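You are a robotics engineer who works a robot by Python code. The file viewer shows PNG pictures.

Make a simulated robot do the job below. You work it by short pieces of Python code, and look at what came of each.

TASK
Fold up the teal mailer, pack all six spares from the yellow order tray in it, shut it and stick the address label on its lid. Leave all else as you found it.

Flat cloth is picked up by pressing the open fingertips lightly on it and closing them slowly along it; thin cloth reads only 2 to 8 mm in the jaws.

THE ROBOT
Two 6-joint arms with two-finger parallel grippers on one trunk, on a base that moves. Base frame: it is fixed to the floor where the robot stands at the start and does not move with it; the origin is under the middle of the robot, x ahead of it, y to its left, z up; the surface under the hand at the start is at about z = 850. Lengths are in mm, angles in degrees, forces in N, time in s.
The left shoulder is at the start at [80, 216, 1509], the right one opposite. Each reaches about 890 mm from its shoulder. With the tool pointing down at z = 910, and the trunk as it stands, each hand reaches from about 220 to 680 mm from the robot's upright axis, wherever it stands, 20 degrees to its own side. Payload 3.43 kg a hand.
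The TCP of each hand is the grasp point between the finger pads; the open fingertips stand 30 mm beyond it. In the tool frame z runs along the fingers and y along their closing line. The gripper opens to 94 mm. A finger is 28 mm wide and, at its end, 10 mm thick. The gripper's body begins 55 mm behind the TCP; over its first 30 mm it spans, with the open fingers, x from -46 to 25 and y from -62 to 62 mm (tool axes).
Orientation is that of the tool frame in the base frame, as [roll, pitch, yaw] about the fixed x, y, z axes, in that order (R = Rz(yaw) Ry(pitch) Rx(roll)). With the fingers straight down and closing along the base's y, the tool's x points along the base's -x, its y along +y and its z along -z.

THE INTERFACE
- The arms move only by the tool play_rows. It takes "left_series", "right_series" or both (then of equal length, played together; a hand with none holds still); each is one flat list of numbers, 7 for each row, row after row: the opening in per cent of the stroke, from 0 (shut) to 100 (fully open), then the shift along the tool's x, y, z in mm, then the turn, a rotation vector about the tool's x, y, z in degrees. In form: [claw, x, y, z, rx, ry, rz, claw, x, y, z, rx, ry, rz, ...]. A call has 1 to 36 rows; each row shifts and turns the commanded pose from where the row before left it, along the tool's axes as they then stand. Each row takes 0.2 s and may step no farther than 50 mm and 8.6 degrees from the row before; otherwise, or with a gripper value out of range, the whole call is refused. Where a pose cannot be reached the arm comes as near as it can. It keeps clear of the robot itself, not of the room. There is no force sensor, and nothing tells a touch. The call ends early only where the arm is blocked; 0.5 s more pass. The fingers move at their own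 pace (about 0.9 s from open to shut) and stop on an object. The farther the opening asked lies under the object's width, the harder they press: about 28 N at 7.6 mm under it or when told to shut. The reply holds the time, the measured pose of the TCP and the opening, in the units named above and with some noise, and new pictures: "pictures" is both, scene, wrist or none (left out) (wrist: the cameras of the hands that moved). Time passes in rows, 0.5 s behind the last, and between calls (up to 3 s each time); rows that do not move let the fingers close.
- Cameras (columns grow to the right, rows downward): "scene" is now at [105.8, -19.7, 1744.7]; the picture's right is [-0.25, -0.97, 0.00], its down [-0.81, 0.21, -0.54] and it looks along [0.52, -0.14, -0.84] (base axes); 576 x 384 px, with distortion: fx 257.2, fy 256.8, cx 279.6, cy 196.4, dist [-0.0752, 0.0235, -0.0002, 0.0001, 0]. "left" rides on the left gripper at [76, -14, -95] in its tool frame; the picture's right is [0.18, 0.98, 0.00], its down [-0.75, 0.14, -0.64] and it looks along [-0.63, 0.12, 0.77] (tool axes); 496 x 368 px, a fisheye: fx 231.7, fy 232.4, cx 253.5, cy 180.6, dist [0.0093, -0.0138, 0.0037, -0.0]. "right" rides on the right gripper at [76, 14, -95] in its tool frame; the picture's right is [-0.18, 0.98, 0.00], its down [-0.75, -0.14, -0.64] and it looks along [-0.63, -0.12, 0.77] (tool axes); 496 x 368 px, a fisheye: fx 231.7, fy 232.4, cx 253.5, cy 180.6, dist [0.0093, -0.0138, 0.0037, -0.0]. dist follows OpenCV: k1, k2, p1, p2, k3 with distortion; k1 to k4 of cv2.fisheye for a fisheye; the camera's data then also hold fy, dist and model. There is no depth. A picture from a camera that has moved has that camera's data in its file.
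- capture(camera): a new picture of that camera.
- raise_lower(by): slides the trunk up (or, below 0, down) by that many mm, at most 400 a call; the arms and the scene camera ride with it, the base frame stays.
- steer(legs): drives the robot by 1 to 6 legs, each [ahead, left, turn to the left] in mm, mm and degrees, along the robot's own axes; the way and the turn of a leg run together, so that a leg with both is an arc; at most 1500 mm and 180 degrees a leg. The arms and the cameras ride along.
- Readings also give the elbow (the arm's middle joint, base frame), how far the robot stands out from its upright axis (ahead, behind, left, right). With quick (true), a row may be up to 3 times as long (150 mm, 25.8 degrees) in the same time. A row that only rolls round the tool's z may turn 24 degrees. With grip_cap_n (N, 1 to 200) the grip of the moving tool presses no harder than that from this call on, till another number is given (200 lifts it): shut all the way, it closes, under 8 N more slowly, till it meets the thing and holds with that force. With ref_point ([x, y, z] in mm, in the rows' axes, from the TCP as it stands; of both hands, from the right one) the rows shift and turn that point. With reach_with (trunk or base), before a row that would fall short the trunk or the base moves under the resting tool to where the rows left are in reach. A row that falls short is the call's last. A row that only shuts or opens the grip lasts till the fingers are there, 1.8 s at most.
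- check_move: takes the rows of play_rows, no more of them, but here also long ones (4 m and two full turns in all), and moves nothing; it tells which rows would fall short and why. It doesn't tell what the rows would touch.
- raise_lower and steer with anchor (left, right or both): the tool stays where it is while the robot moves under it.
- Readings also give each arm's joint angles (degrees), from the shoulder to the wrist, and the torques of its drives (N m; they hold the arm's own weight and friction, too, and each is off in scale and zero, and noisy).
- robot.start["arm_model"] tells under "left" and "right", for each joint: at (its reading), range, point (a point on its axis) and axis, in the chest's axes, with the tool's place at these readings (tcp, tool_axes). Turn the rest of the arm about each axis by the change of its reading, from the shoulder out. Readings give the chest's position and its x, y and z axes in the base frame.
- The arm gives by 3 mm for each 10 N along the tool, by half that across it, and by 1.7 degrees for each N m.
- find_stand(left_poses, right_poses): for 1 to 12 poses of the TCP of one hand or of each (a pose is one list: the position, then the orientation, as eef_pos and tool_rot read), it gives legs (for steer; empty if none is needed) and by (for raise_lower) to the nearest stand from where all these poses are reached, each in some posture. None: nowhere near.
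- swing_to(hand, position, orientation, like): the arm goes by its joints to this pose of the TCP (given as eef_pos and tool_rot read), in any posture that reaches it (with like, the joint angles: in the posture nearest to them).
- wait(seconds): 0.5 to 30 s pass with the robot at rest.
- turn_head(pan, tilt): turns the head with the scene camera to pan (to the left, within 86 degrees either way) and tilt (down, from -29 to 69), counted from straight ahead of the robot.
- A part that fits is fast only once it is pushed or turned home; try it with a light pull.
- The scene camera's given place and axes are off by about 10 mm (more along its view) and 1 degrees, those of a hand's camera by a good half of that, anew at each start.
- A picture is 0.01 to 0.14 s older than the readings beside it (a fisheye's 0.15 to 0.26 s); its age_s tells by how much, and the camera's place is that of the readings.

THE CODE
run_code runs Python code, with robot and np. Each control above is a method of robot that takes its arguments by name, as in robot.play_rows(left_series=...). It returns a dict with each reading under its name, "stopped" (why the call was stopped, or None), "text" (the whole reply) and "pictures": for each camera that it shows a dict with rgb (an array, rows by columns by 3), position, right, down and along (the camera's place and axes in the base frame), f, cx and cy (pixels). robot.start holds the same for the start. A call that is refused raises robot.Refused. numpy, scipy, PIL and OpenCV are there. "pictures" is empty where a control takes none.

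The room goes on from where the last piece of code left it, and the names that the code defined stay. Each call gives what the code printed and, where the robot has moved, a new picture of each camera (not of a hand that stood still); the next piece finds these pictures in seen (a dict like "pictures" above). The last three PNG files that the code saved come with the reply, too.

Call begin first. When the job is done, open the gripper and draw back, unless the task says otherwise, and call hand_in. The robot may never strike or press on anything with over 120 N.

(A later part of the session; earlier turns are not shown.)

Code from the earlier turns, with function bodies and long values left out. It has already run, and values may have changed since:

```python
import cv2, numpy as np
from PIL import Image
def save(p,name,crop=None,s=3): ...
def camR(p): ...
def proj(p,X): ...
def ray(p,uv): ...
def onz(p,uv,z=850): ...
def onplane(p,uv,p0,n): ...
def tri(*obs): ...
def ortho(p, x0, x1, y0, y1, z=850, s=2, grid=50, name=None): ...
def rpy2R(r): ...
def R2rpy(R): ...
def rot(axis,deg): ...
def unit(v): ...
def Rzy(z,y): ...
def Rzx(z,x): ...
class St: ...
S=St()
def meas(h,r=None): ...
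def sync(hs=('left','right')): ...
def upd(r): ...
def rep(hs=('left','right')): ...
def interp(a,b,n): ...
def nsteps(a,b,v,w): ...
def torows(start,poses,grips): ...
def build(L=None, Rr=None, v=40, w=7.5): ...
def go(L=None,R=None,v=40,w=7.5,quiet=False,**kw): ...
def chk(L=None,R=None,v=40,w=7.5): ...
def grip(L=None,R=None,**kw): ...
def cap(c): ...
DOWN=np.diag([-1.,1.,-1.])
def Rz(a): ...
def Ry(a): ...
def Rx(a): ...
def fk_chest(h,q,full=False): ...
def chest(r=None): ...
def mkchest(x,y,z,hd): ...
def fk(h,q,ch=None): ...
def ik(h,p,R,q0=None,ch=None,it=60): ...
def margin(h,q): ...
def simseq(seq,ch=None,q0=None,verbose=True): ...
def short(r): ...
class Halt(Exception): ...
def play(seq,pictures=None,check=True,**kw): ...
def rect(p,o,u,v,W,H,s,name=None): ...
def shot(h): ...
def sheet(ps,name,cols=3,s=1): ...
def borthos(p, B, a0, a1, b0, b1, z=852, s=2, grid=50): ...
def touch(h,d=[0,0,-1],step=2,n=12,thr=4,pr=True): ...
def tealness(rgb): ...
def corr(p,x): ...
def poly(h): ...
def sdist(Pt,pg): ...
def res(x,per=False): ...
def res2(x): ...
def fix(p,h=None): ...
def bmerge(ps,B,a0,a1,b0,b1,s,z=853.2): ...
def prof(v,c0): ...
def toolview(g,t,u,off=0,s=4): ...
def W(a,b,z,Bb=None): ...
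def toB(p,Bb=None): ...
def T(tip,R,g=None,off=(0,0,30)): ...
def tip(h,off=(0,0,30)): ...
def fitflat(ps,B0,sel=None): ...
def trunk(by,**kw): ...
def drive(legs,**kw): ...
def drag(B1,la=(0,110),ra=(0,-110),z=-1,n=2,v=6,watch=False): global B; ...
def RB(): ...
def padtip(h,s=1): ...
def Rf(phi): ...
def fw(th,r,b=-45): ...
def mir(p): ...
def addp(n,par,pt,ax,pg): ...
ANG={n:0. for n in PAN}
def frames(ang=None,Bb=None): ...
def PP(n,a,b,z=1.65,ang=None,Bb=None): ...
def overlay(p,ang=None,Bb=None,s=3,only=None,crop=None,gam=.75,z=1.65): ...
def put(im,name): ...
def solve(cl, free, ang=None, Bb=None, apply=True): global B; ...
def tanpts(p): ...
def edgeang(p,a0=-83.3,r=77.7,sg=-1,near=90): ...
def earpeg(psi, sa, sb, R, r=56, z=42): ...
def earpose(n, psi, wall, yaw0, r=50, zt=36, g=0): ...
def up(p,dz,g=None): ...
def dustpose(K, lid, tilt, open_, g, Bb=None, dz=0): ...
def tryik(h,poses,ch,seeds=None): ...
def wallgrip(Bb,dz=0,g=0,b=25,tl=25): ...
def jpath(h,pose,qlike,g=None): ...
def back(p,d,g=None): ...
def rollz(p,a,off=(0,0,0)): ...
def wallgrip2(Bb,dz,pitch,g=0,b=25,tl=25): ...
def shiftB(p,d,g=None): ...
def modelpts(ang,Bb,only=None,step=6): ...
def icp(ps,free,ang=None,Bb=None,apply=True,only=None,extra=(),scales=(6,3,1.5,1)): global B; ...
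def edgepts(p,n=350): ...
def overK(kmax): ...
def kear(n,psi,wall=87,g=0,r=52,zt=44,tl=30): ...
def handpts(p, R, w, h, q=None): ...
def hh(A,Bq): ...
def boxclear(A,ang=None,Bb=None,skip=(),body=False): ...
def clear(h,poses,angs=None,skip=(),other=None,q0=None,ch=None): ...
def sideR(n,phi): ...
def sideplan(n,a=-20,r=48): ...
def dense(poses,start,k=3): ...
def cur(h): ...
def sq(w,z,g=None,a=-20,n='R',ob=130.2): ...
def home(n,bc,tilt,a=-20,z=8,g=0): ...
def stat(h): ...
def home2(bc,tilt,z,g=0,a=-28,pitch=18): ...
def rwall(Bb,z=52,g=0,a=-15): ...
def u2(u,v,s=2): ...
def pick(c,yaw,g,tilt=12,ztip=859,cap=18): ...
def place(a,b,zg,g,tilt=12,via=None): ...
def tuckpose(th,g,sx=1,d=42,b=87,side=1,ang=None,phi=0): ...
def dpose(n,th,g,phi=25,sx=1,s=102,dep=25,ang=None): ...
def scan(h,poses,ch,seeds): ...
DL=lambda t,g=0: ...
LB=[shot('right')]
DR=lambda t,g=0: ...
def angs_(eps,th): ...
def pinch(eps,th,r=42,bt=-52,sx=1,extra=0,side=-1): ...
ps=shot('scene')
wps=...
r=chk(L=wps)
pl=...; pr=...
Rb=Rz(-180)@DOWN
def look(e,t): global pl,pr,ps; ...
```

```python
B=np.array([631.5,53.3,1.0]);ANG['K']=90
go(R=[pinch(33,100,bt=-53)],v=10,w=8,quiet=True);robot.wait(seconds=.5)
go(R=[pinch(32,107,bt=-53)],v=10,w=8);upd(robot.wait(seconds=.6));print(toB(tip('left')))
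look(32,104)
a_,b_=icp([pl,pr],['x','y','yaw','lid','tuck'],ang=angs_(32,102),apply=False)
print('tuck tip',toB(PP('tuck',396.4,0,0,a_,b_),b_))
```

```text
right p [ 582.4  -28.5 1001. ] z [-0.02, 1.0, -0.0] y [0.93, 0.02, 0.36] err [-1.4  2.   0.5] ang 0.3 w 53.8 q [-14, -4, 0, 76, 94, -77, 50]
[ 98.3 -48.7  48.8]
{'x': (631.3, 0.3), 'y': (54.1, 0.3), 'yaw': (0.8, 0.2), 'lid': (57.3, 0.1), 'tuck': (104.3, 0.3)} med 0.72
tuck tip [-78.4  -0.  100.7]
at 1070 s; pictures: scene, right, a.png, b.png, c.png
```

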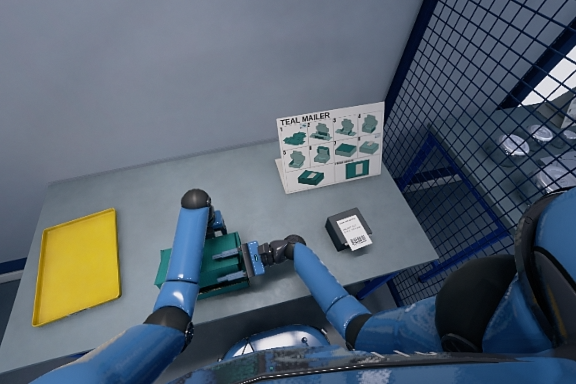

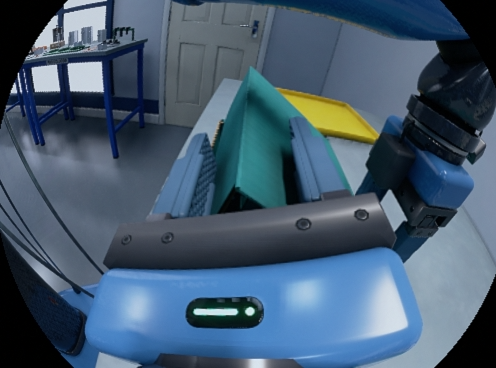

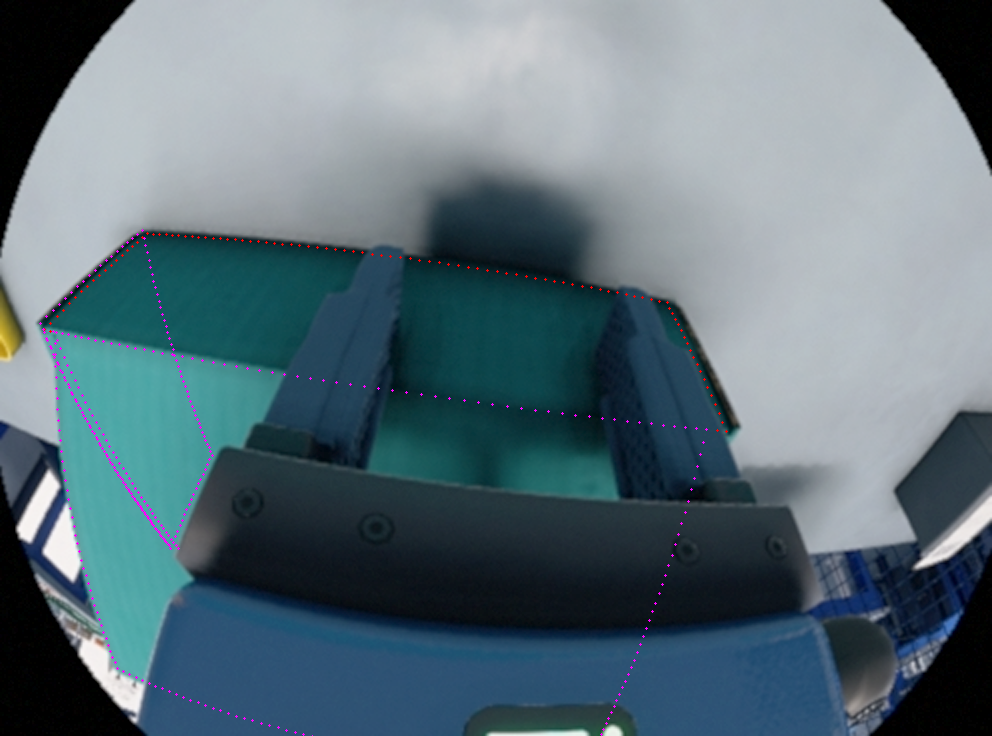

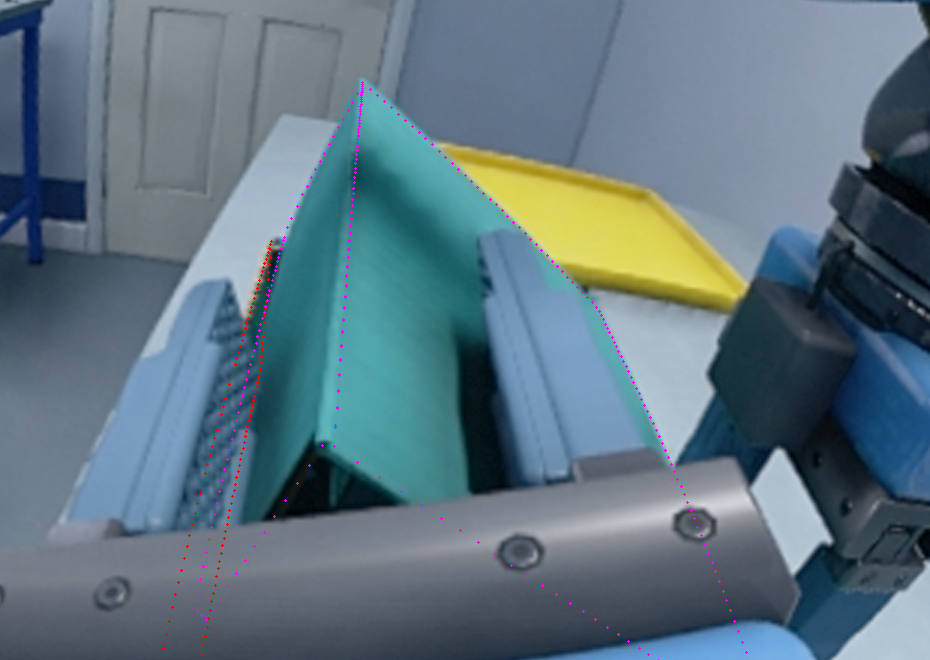

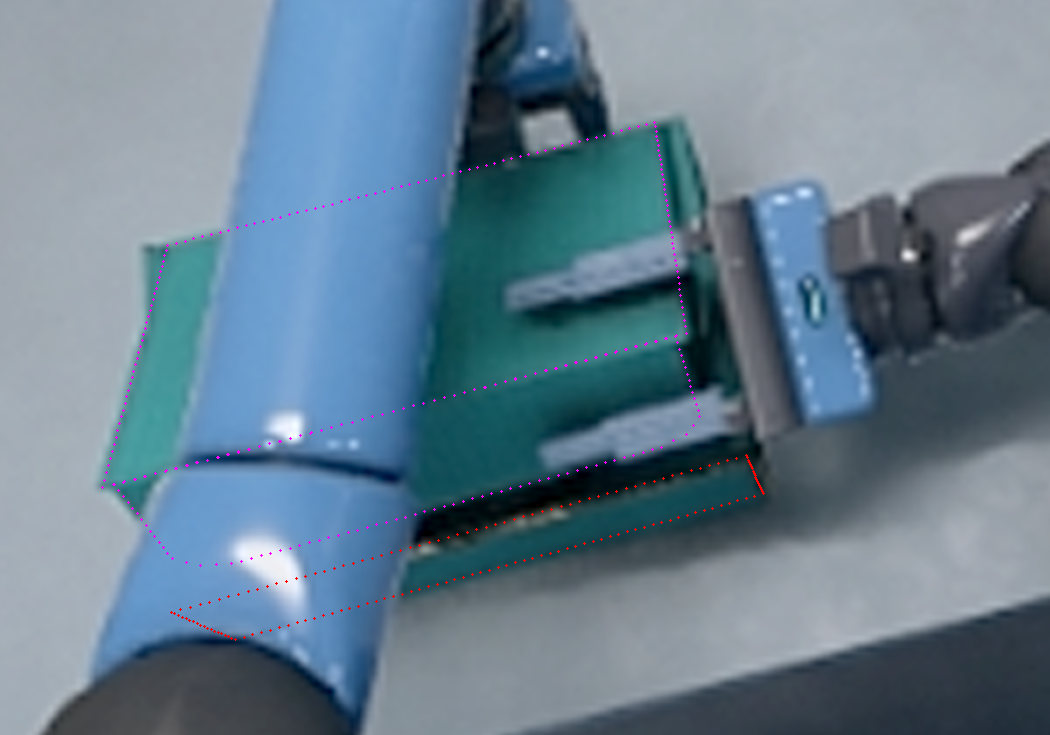

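```python
go(R=[pinch(e,107,bt=-53) for e in (30,28,26)],v=10,w=3);upd(robot.wait(seconds=.6))
look(26.7,104)
a_,b_=icp([pl,pr],['x','y','yaw','lid','tuck'],ang=angs_(26.7,104),apply=False)
print('tuck tip',toB(PP('tuck',396.4,0,0,a_,b_),b_))
save(pr,'a.png',crop=(180,50,280,210),s=6)
```

```text
right p [577.2 -28.2 984.3] z [-0.01, 1.0, 0.0] y [0.89, 0.01, 0.46] err [ 0.1  2.5 -2. ] ang 0.3 w 53.5 q [-15, -4, 0, 72, 95, -77, 41]
{'x': (628.3, 0.4), 'y': (56.9, 0.3), 'yaw': (0.0, 0.2), 'lid': (64.9, 0.1), 'tuck': (106.3, 0.7)} med 0.54
tuck tip [-77.3   0.   78.6]
at 1074 s; pictures: scene, right, b.png, c.png, a.png
```

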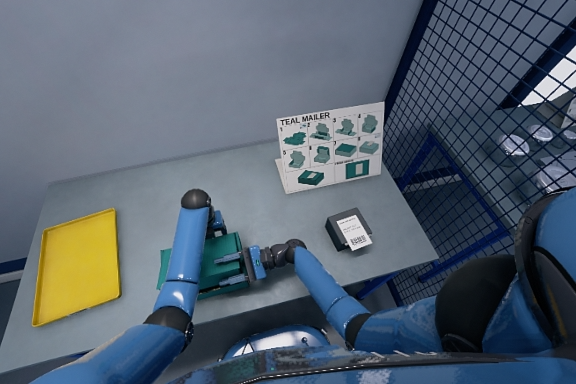

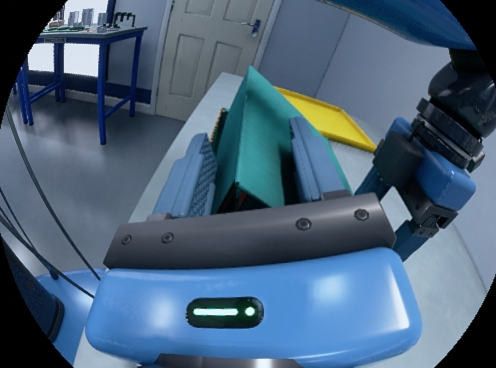

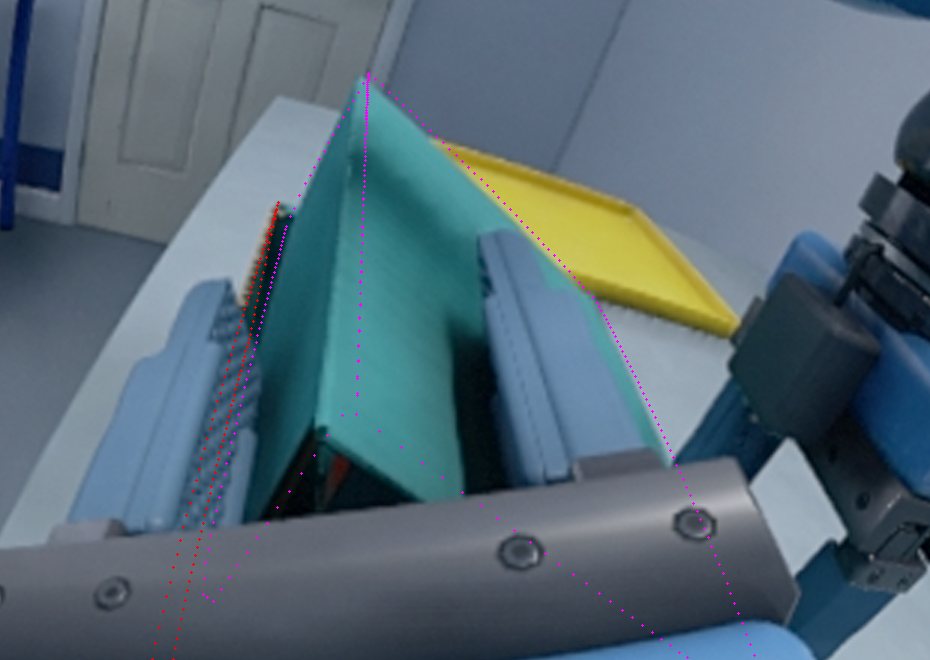

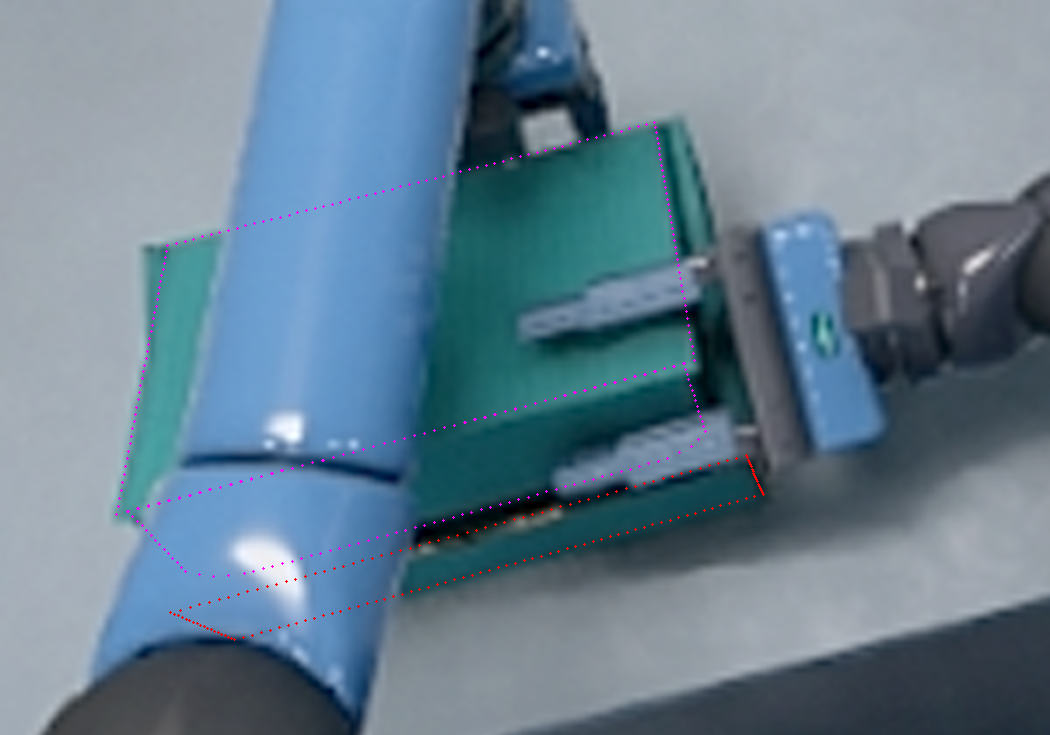

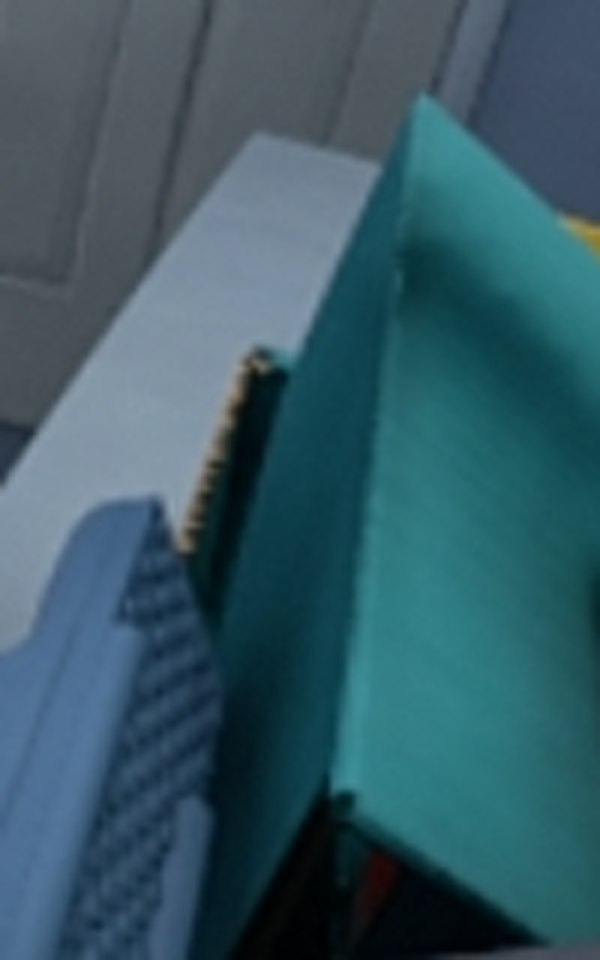

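```python
def lidpose(eps,roll,w,r=42,bt=-53,dz=0):
    Q=PP('lid',324.8-r+1.3,bt,0,angs_(eps,90))+np.array([0,0,dz])
    R=Rzy(RB()@np.array([0,1.,0]),RB()@np.array([np.cos(np.radians(roll)),0,np.sin(np.radians(roll))]))
    return T(Q,R,w/.94,off=(-14,(w-3.5)/2,30))
pa=pinch(21.5,107,bt=-53);pb=lidpose(21.5,32,53.5);print(pa[0],pb[0],np.round(pa[1][:,1],2),pa[2])
go(R=[pinch(e,107,bt=-53) for e in (24,22.5,21.5)],v=10,w=3);upd(robot.wait(seconds=.6))
pr=shot('right');save(pr,'a.png',crop=(180,50,280,210),s=5)
path=[lidpose(21.3,30,58),lidpose(21,28,63),lidpose(20.5,24,70),lidpose(20,20,78),lidpose(19,16,86),lidpose(18,12,93.9)]
clear('right',path,[angs_(e,102) for e in (21.3,21,20.5,20,19,18)],skip=('lid',))
```

```text
[573.1 -30.7 975.2] [574.  -30.7 974.8] [0.8 0.  0.5] 56.87778094373688
right p [572.3 -29.6 973.8] z [-0.02, 1.0, -0.0] y [0.85, 0.02, 0.53] err [-0.8  1.1 -1.4] ang 0.2 w 53.6 q [-15, -3, 0, 70, 95, -78, 34]
0 ik 0 [-14, -3, 70, 95, -78, 36] hand 74 box ('tuck', 3.3) minz 72
1 ik 0 [-14, -3, 70, 95, -78, 38] hand 74 box ('dR', 3.6) minz 72
2 ik 0 [-15, -4, 70, 95, -78, 42] hand 74 box ('dR', 3.4) minz 71
3 ik 0 [-15, -5, 71, 96, -78, 46] hand 74 box ('dR', 3.2) minz 72
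4 ik 0 [-15, -5, 72, 96, -77, 50] hand 74 box ('dR', 2.8) minz 71
5 ik 0 [-15, -6, 72, 96, -77, 54] hand 75 box ('dR', 2.5) minz 71
at 1076 s; pictures: scene, right, a.png
```

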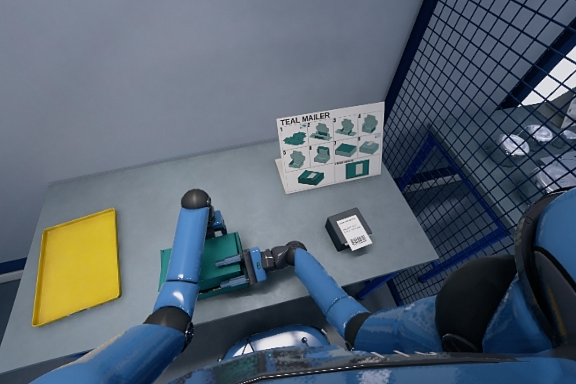

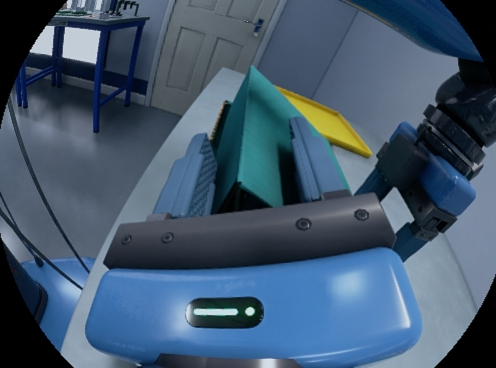

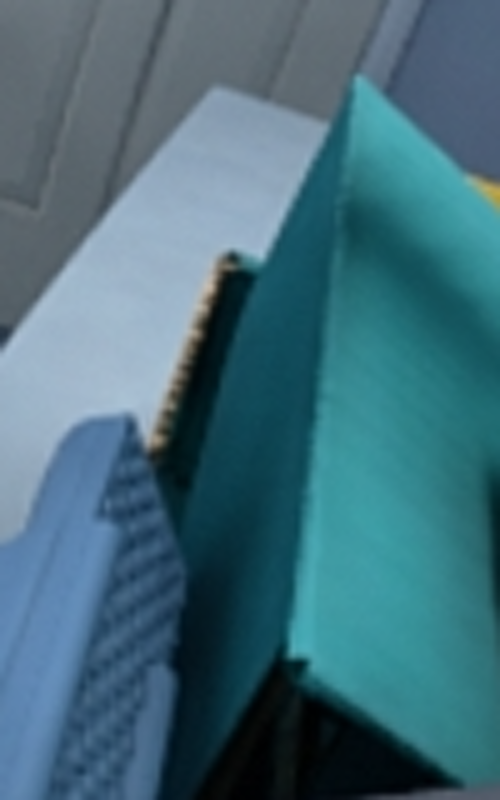

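```python
pL,RL=S.cmd['left']
go(R=path,L=[(pL+np.array([k,0,0]),RL,70) for k in (1.5,3,4,5,6,7)],v=10,w=5);upd(robot.wait(seconds=.6))
look(18,100);Image.open('b.png').save('a.png')
go(R=[lidpose(e,10,93.9) for e in (16,14,12,10)],v=10,w=5);upd(robot.wait(seconds=.6))
pr=shot('right');put(overlay(pr,angs_(10,96),s=3,only=['lid','tuck','F'],crop=(130,40,440,260)),'b.png')
ps=shot('scene');put(overlay(ps,angs_(10,96),s=7,crop=(140,215,290,320),only=['lid','F']),'c.png')
```

```text
left p [732.    4.6 929.8] z [0.0, -0.0, -1.0] y [0.0, -1.0, 0.0] err [-1.  -2.   6.8] ang 0.2 w 65.4 q [-15, 16, 0, 76, 0, -92, -165]
right p [553.3 -28.7 972.7] z [-0.01, 1.0, 0.0] y [0.98, 0.01, 0.22] err [ 0.4  2.4 -0.8] ang 0.5 w 93.9 q [-16, -6, 0, 72, 96, -76, 53]
right p [548.7 -30.9 955.6] z [-0.02, 1.0, 0.0] y [0.98, 0.02, 0.18] err [ 0.   0.3 -2.9] ang 0.6 w 93.9 q [-16, -5, 0, 68, 97, -77, 52]
at 1083 s; pictures: scene, right, a.png, b.png, c.png
```

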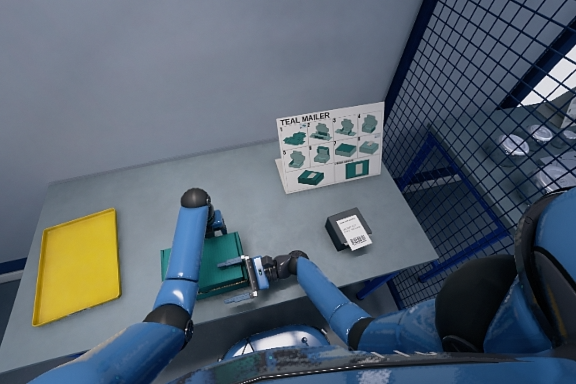

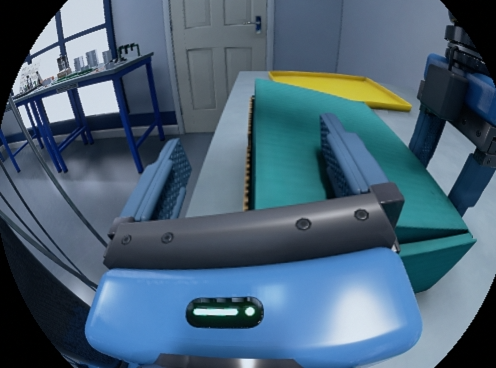

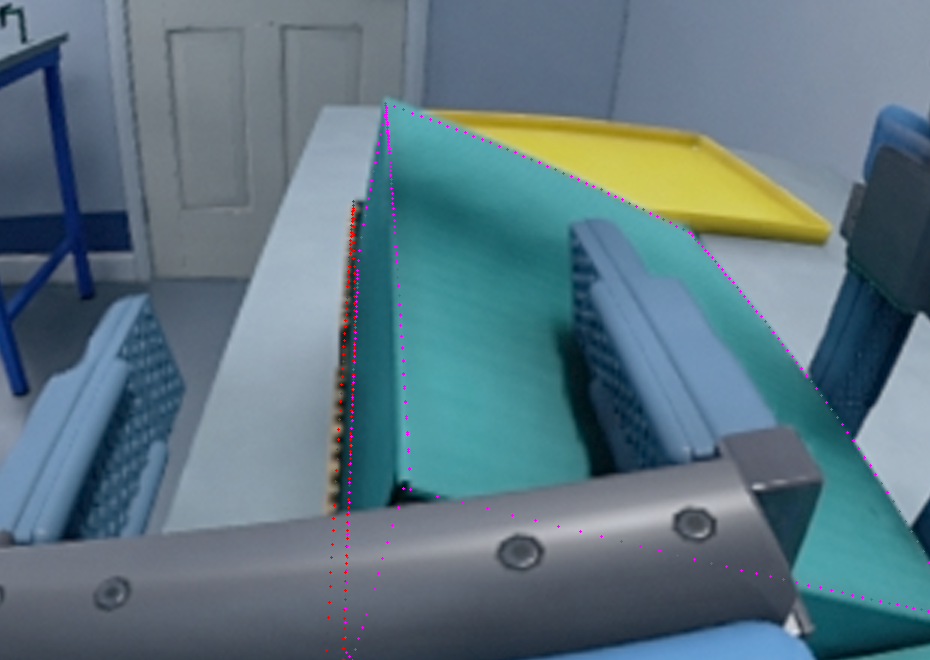

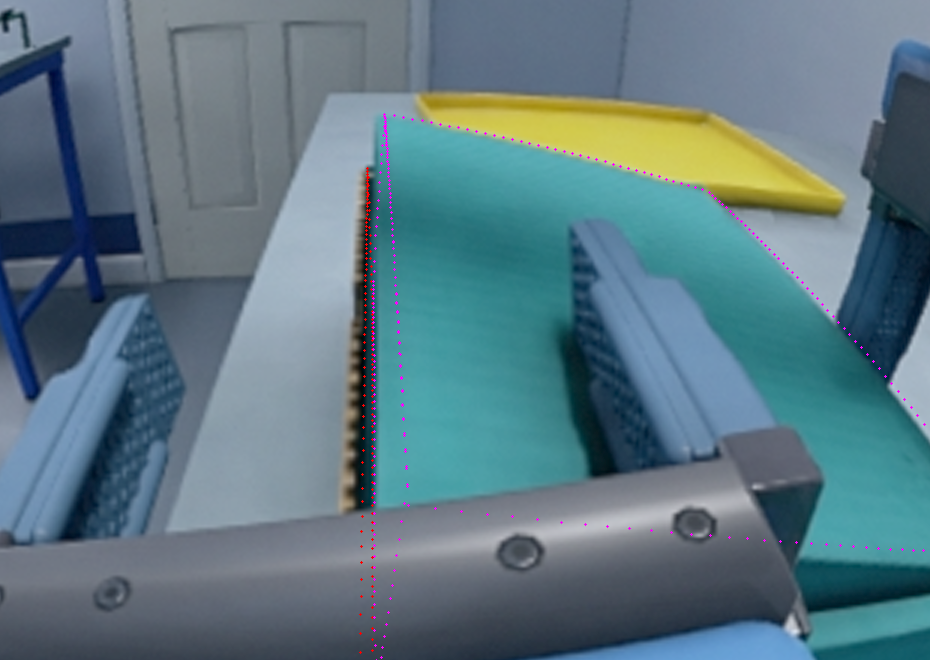

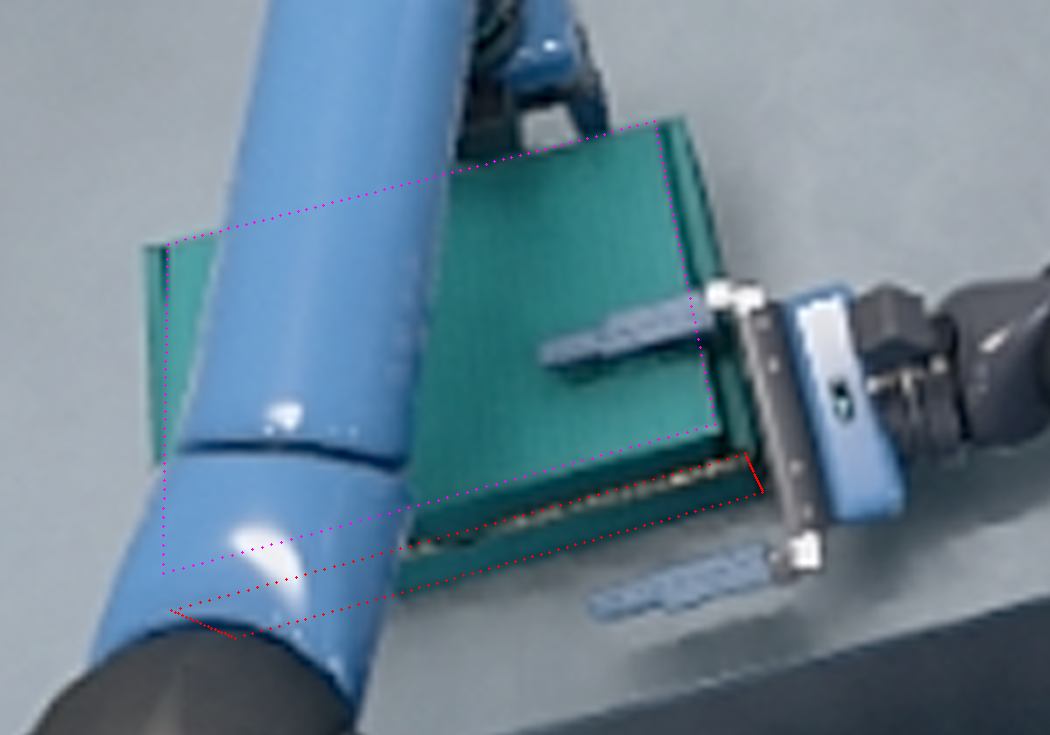

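```python
pL,RL=S.cmd['left']
go(L=(pL+np.array([20,0,10]),RL,70),v=15,quiet=True)
go(R=[lidpose(e,8,93.9) for e in (8,6,4,2.5,1,0)],v=8,w=5);upd(robot.wait(seconds=.6))
print(toB(tip('right',(-14,45,30))),S.last['right_joint torques'] if 'right_joint torques' in S.last else '')
look(0,91)
```

```text
right p [549.7 -29.1 936.1] z [-0.01, 1.0, 0.0] y [0.99, 0.01, 0.15] err [ 2.9  2.1 -2.8] ang 0.5 w 93.8 q [-16, -3, 0, 62, 98, -77, 49]
[-36.5 -51.1  78.8] [1.02, 7.06, -1.13, 4.64, 0.81, -0.44, 0.14]
at 1087 s; pictures: scene, right, left, a.png, b.png, c.png
```

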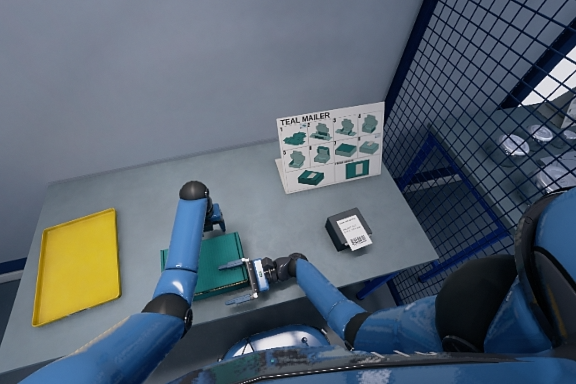

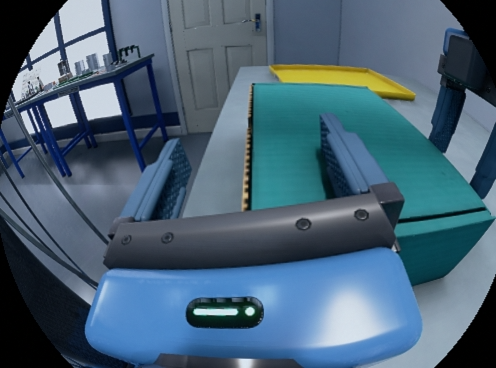

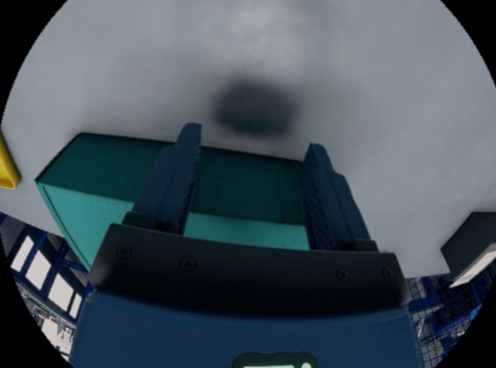

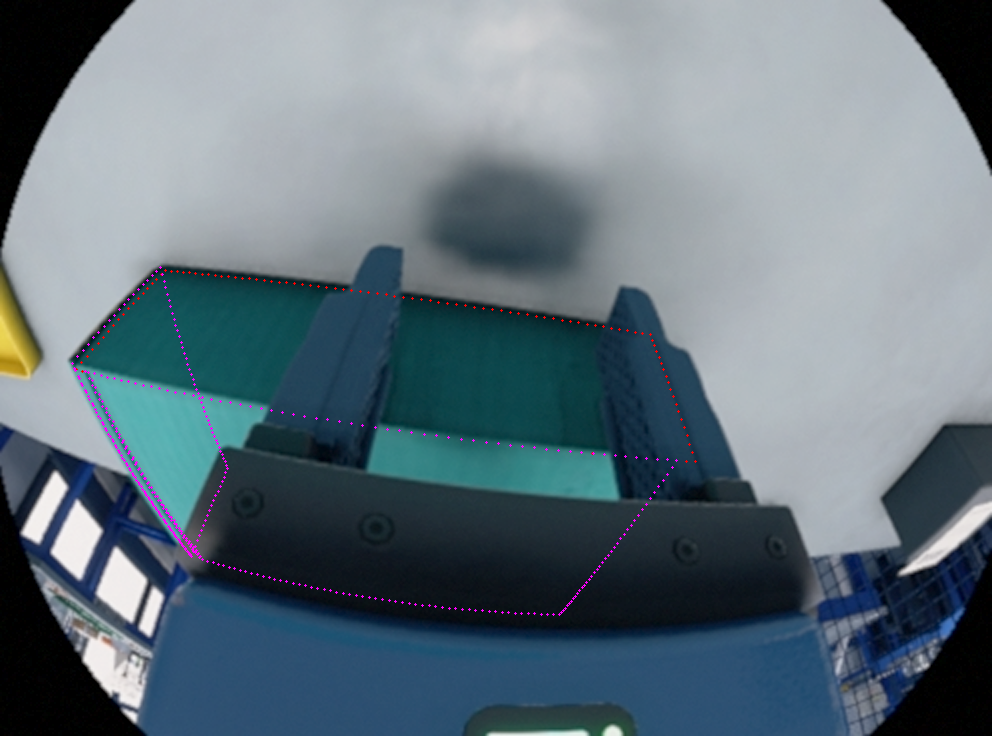

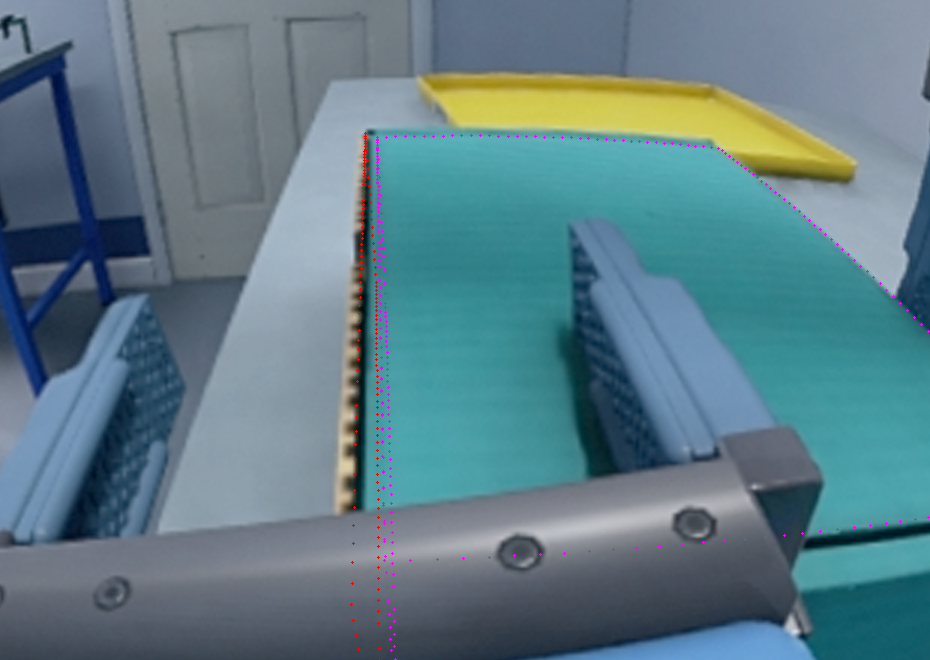

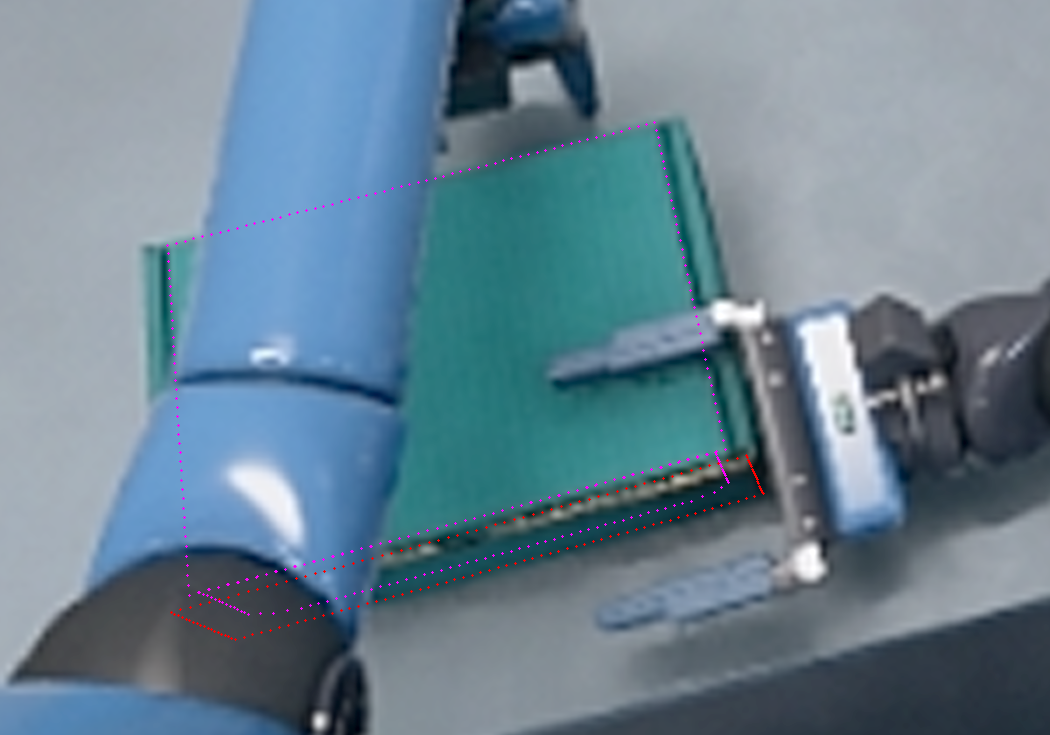

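```python
go(R=[lidpose(0,8,93.9,dz=-2.5)],v=8);upd(robot.wait(seconds=.8));print(toB(tip('right',(-14,45,30))))
go(R=[lidpose(0,8,93.9,dz=z) for z in (2,6,12,20,35)],v=8);upd(robot.wait(seconds=2));print(toB(tip('right',(-14,45,30))))
pR,RR=S.cmd['right']
go(R=(pR+np.array([20,-90,0]),RR,100),L=[T(W(140,-45,130),Rb,70),T(W(135,40,130),Rz(-163)@DOWN,70),T(W(100,200,130),Rz(-120)@DOWN,70)],v=30);upd(robot.wait(seconds=.6))
pr=shot('right');put(overlay(pr,angs_(0,91),s=2,only=['lid','F','pR','pL']),'b.png');save(pr,'a.png',s=2)
ps=shot('scene');save(ps,'c.png',crop=(140,215,290,320),s=7)
```

```text
right p [549.3 -29.7 936.2] z [-0.02, 1.0, -0.0] y [0.99, 0.02, 0.16] err [ 2.5  1.5 -0.2] ang 1.0 w 93.9 q [-16, -3, 0, 61, 98, -77, 49]
[-37.  -51.7  79.2]
right p [547.2 -30.  972. ] z [-0.01, 1.0, -0.0] y [0.99, 0.01, 0.15] err [ 0.4  1.2 -1.9] ang 0.4 w 93.9 q [-16, -7, 0, 73, 96, -76, 57]
[-39.1 -52.  114.7]
left p [ 727.4  254.3 1009. ] z [0.0, -0.0, -1.0] y [0.87, -0.5, 0.0] err [-0.6 -0.7 -1. ] ang 0.2 w 65.4 q [17, 16, 0, 90, 0, -106, -137]
right p [ 566.5 -120.9  974.5] z [-0.01, 1.0, -0.0] y [0.99, 0.01, 0.15] err [-0.3  0.3  0.6] ang 0.4 w 93.9 q [4, -6, 0, 72, 88, -94, 58]
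at 1097 s; pictures: scene, right, left, b.png, a.png, c.png
```

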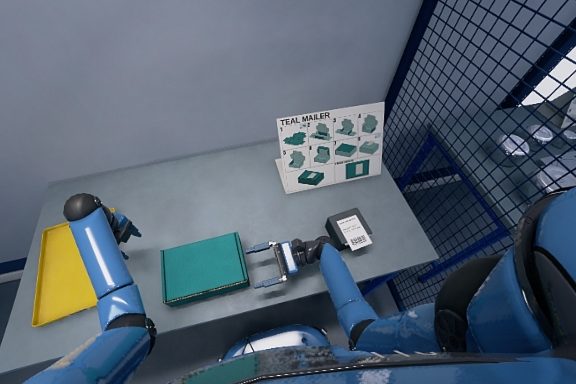

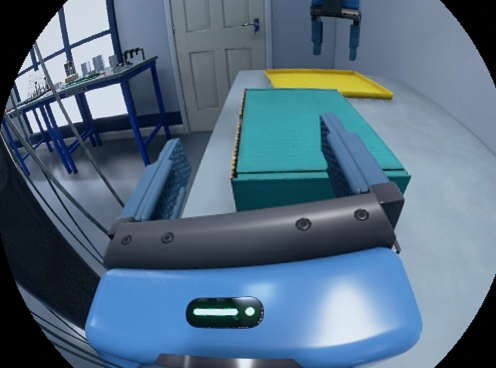

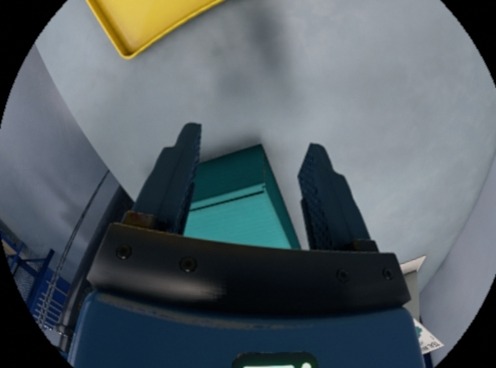

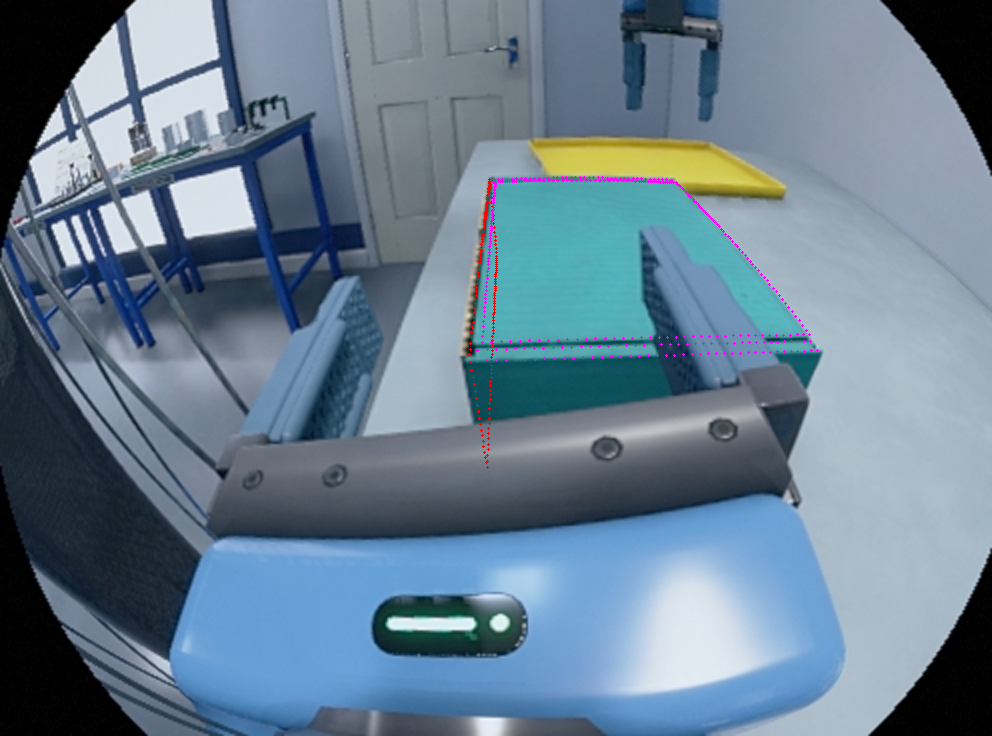

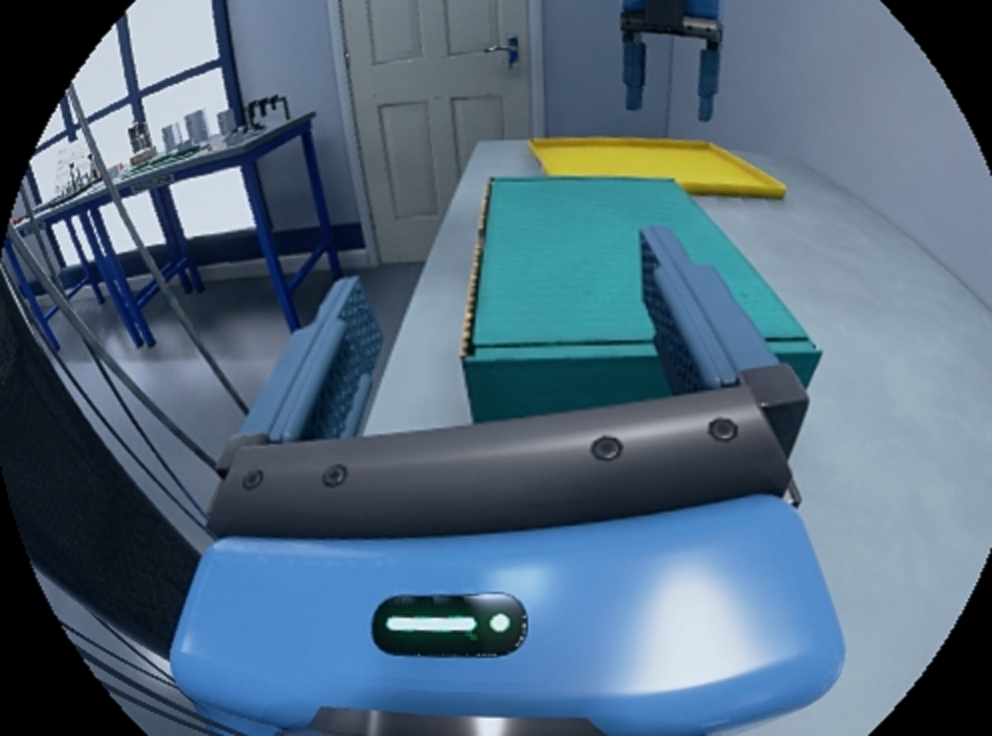

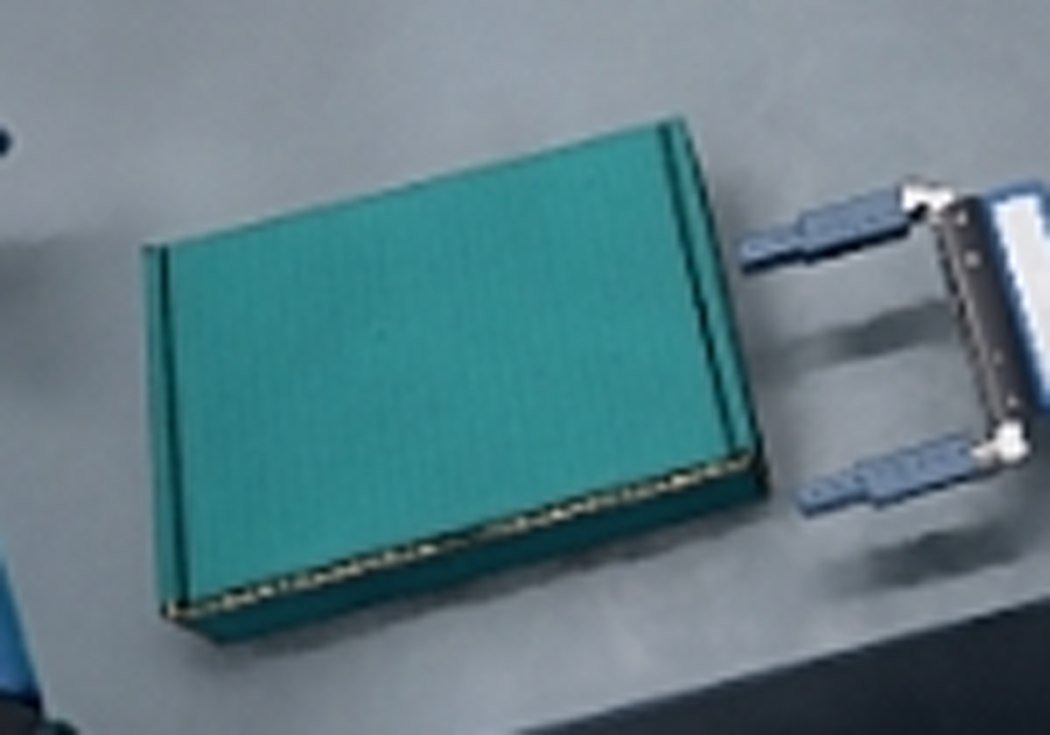

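```python
ANG.update(angs_(-0.5,91))
pR,RR=S.cmd['right']
go(R=(pR+np.array([30,10,130]),RR,100),v=30,quiet=True)
tgt=(np.array([600,-300,1080.]),Ry(-30)@DOWN,100)
jp=jpath('right',tgt,[0,-15,0,135,0,-95,0],100);clear('right',jp[::3])
```

```text
q1 [ -2.3 -20.6   0.  137.8  -1.  -87.3   1.9] tip range [ 590.3 -300.  1012.3] [ 615.1  -81.1 1088.5]
0 ik 0 [1, -8, 101, 84, -92, 78] hand 231 box ('F', 131.4) minz 202
1 ik 0 [0, -11, 109, 66, -91, 61] hand 260 box ('pR', 86.1) minz 158
2 ik 0 [0, -13, 117, 47, -90, 45] hand 283 box ('sR', 94.5) minz 129
3 ik 0 [-1, -16, 125, 29, -89, 29] hand 312 box ('sR', 128.6) minz 130
4 ik 0 [-2, -19, 133, 11, -88, 13] hand 353 box ('sR', 163.8) minz 159
at 1099 s; pictures: scene, right
```

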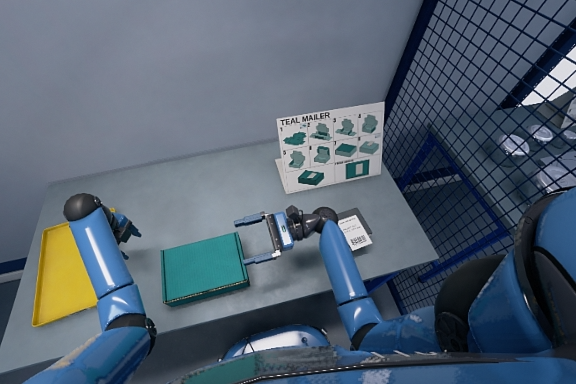

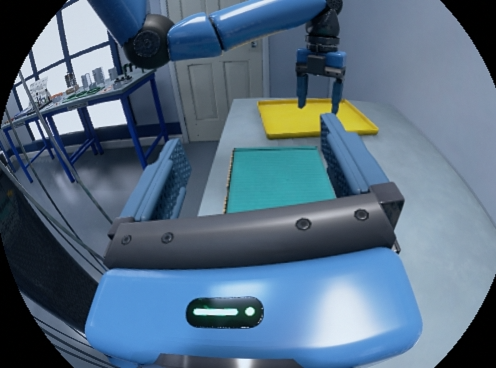

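```python
n=len(jp);jp2=[(p_+np.array([0,0,25])*np.sin(np.pi*(k+1)/n),R_,g_) for k,(p_,R_,g_) in enumerate(jp)]
go(R=jp2);robot.wait(seconds=.6);LB.append(shot('right'));LS=shot('scene')
for wp in [((600,-400,1040),Ry(-15)@DOWN,100),((600,-470,1040),Ry(-15)@DOWN,100)]:
    r=chk(R=wp)
    if 'every row' in r['text']:
        go(R=wp,v=30);robot.wait(seconds=.6);LB.append(shot('right'))
for k,nm in zip((-3,-2,-1),'abc'): save(LB[k],nm+'.png',s=2)
```

```text
right p [ 599.8 -298.8 1078.7] z [0.5, 0.0, -0.87] y [-0.0, 1.0, 0.0] err [-0.2  1.2 -1.3] ang 0.3 w 93.9 q [-2, -21, 0, 138, -1, -87, 2]
every row is in reach
right p [ 600.5 -399.8 1039.3] z [0.27, -0.0, -0.96] y [0.0, 1.0, -0.0] err [ 0.5  0.2 -0.7] ang 0.5 w 93.9 q [20, -11, 0, 126, 5, -101, -18]
every row is in reach
right p [ 601.  -469.8 1040.3] z [0.26, 0.0, -0.97] y [-0.0, 1.0, 0.0] err [1.  0.2 0.3] ang 0.3 w 93.9 q [32, -6, 0, 122, 8, -103, -30]
at 1111 s; pictures: scene, right, a.png, b.png, c.png
```

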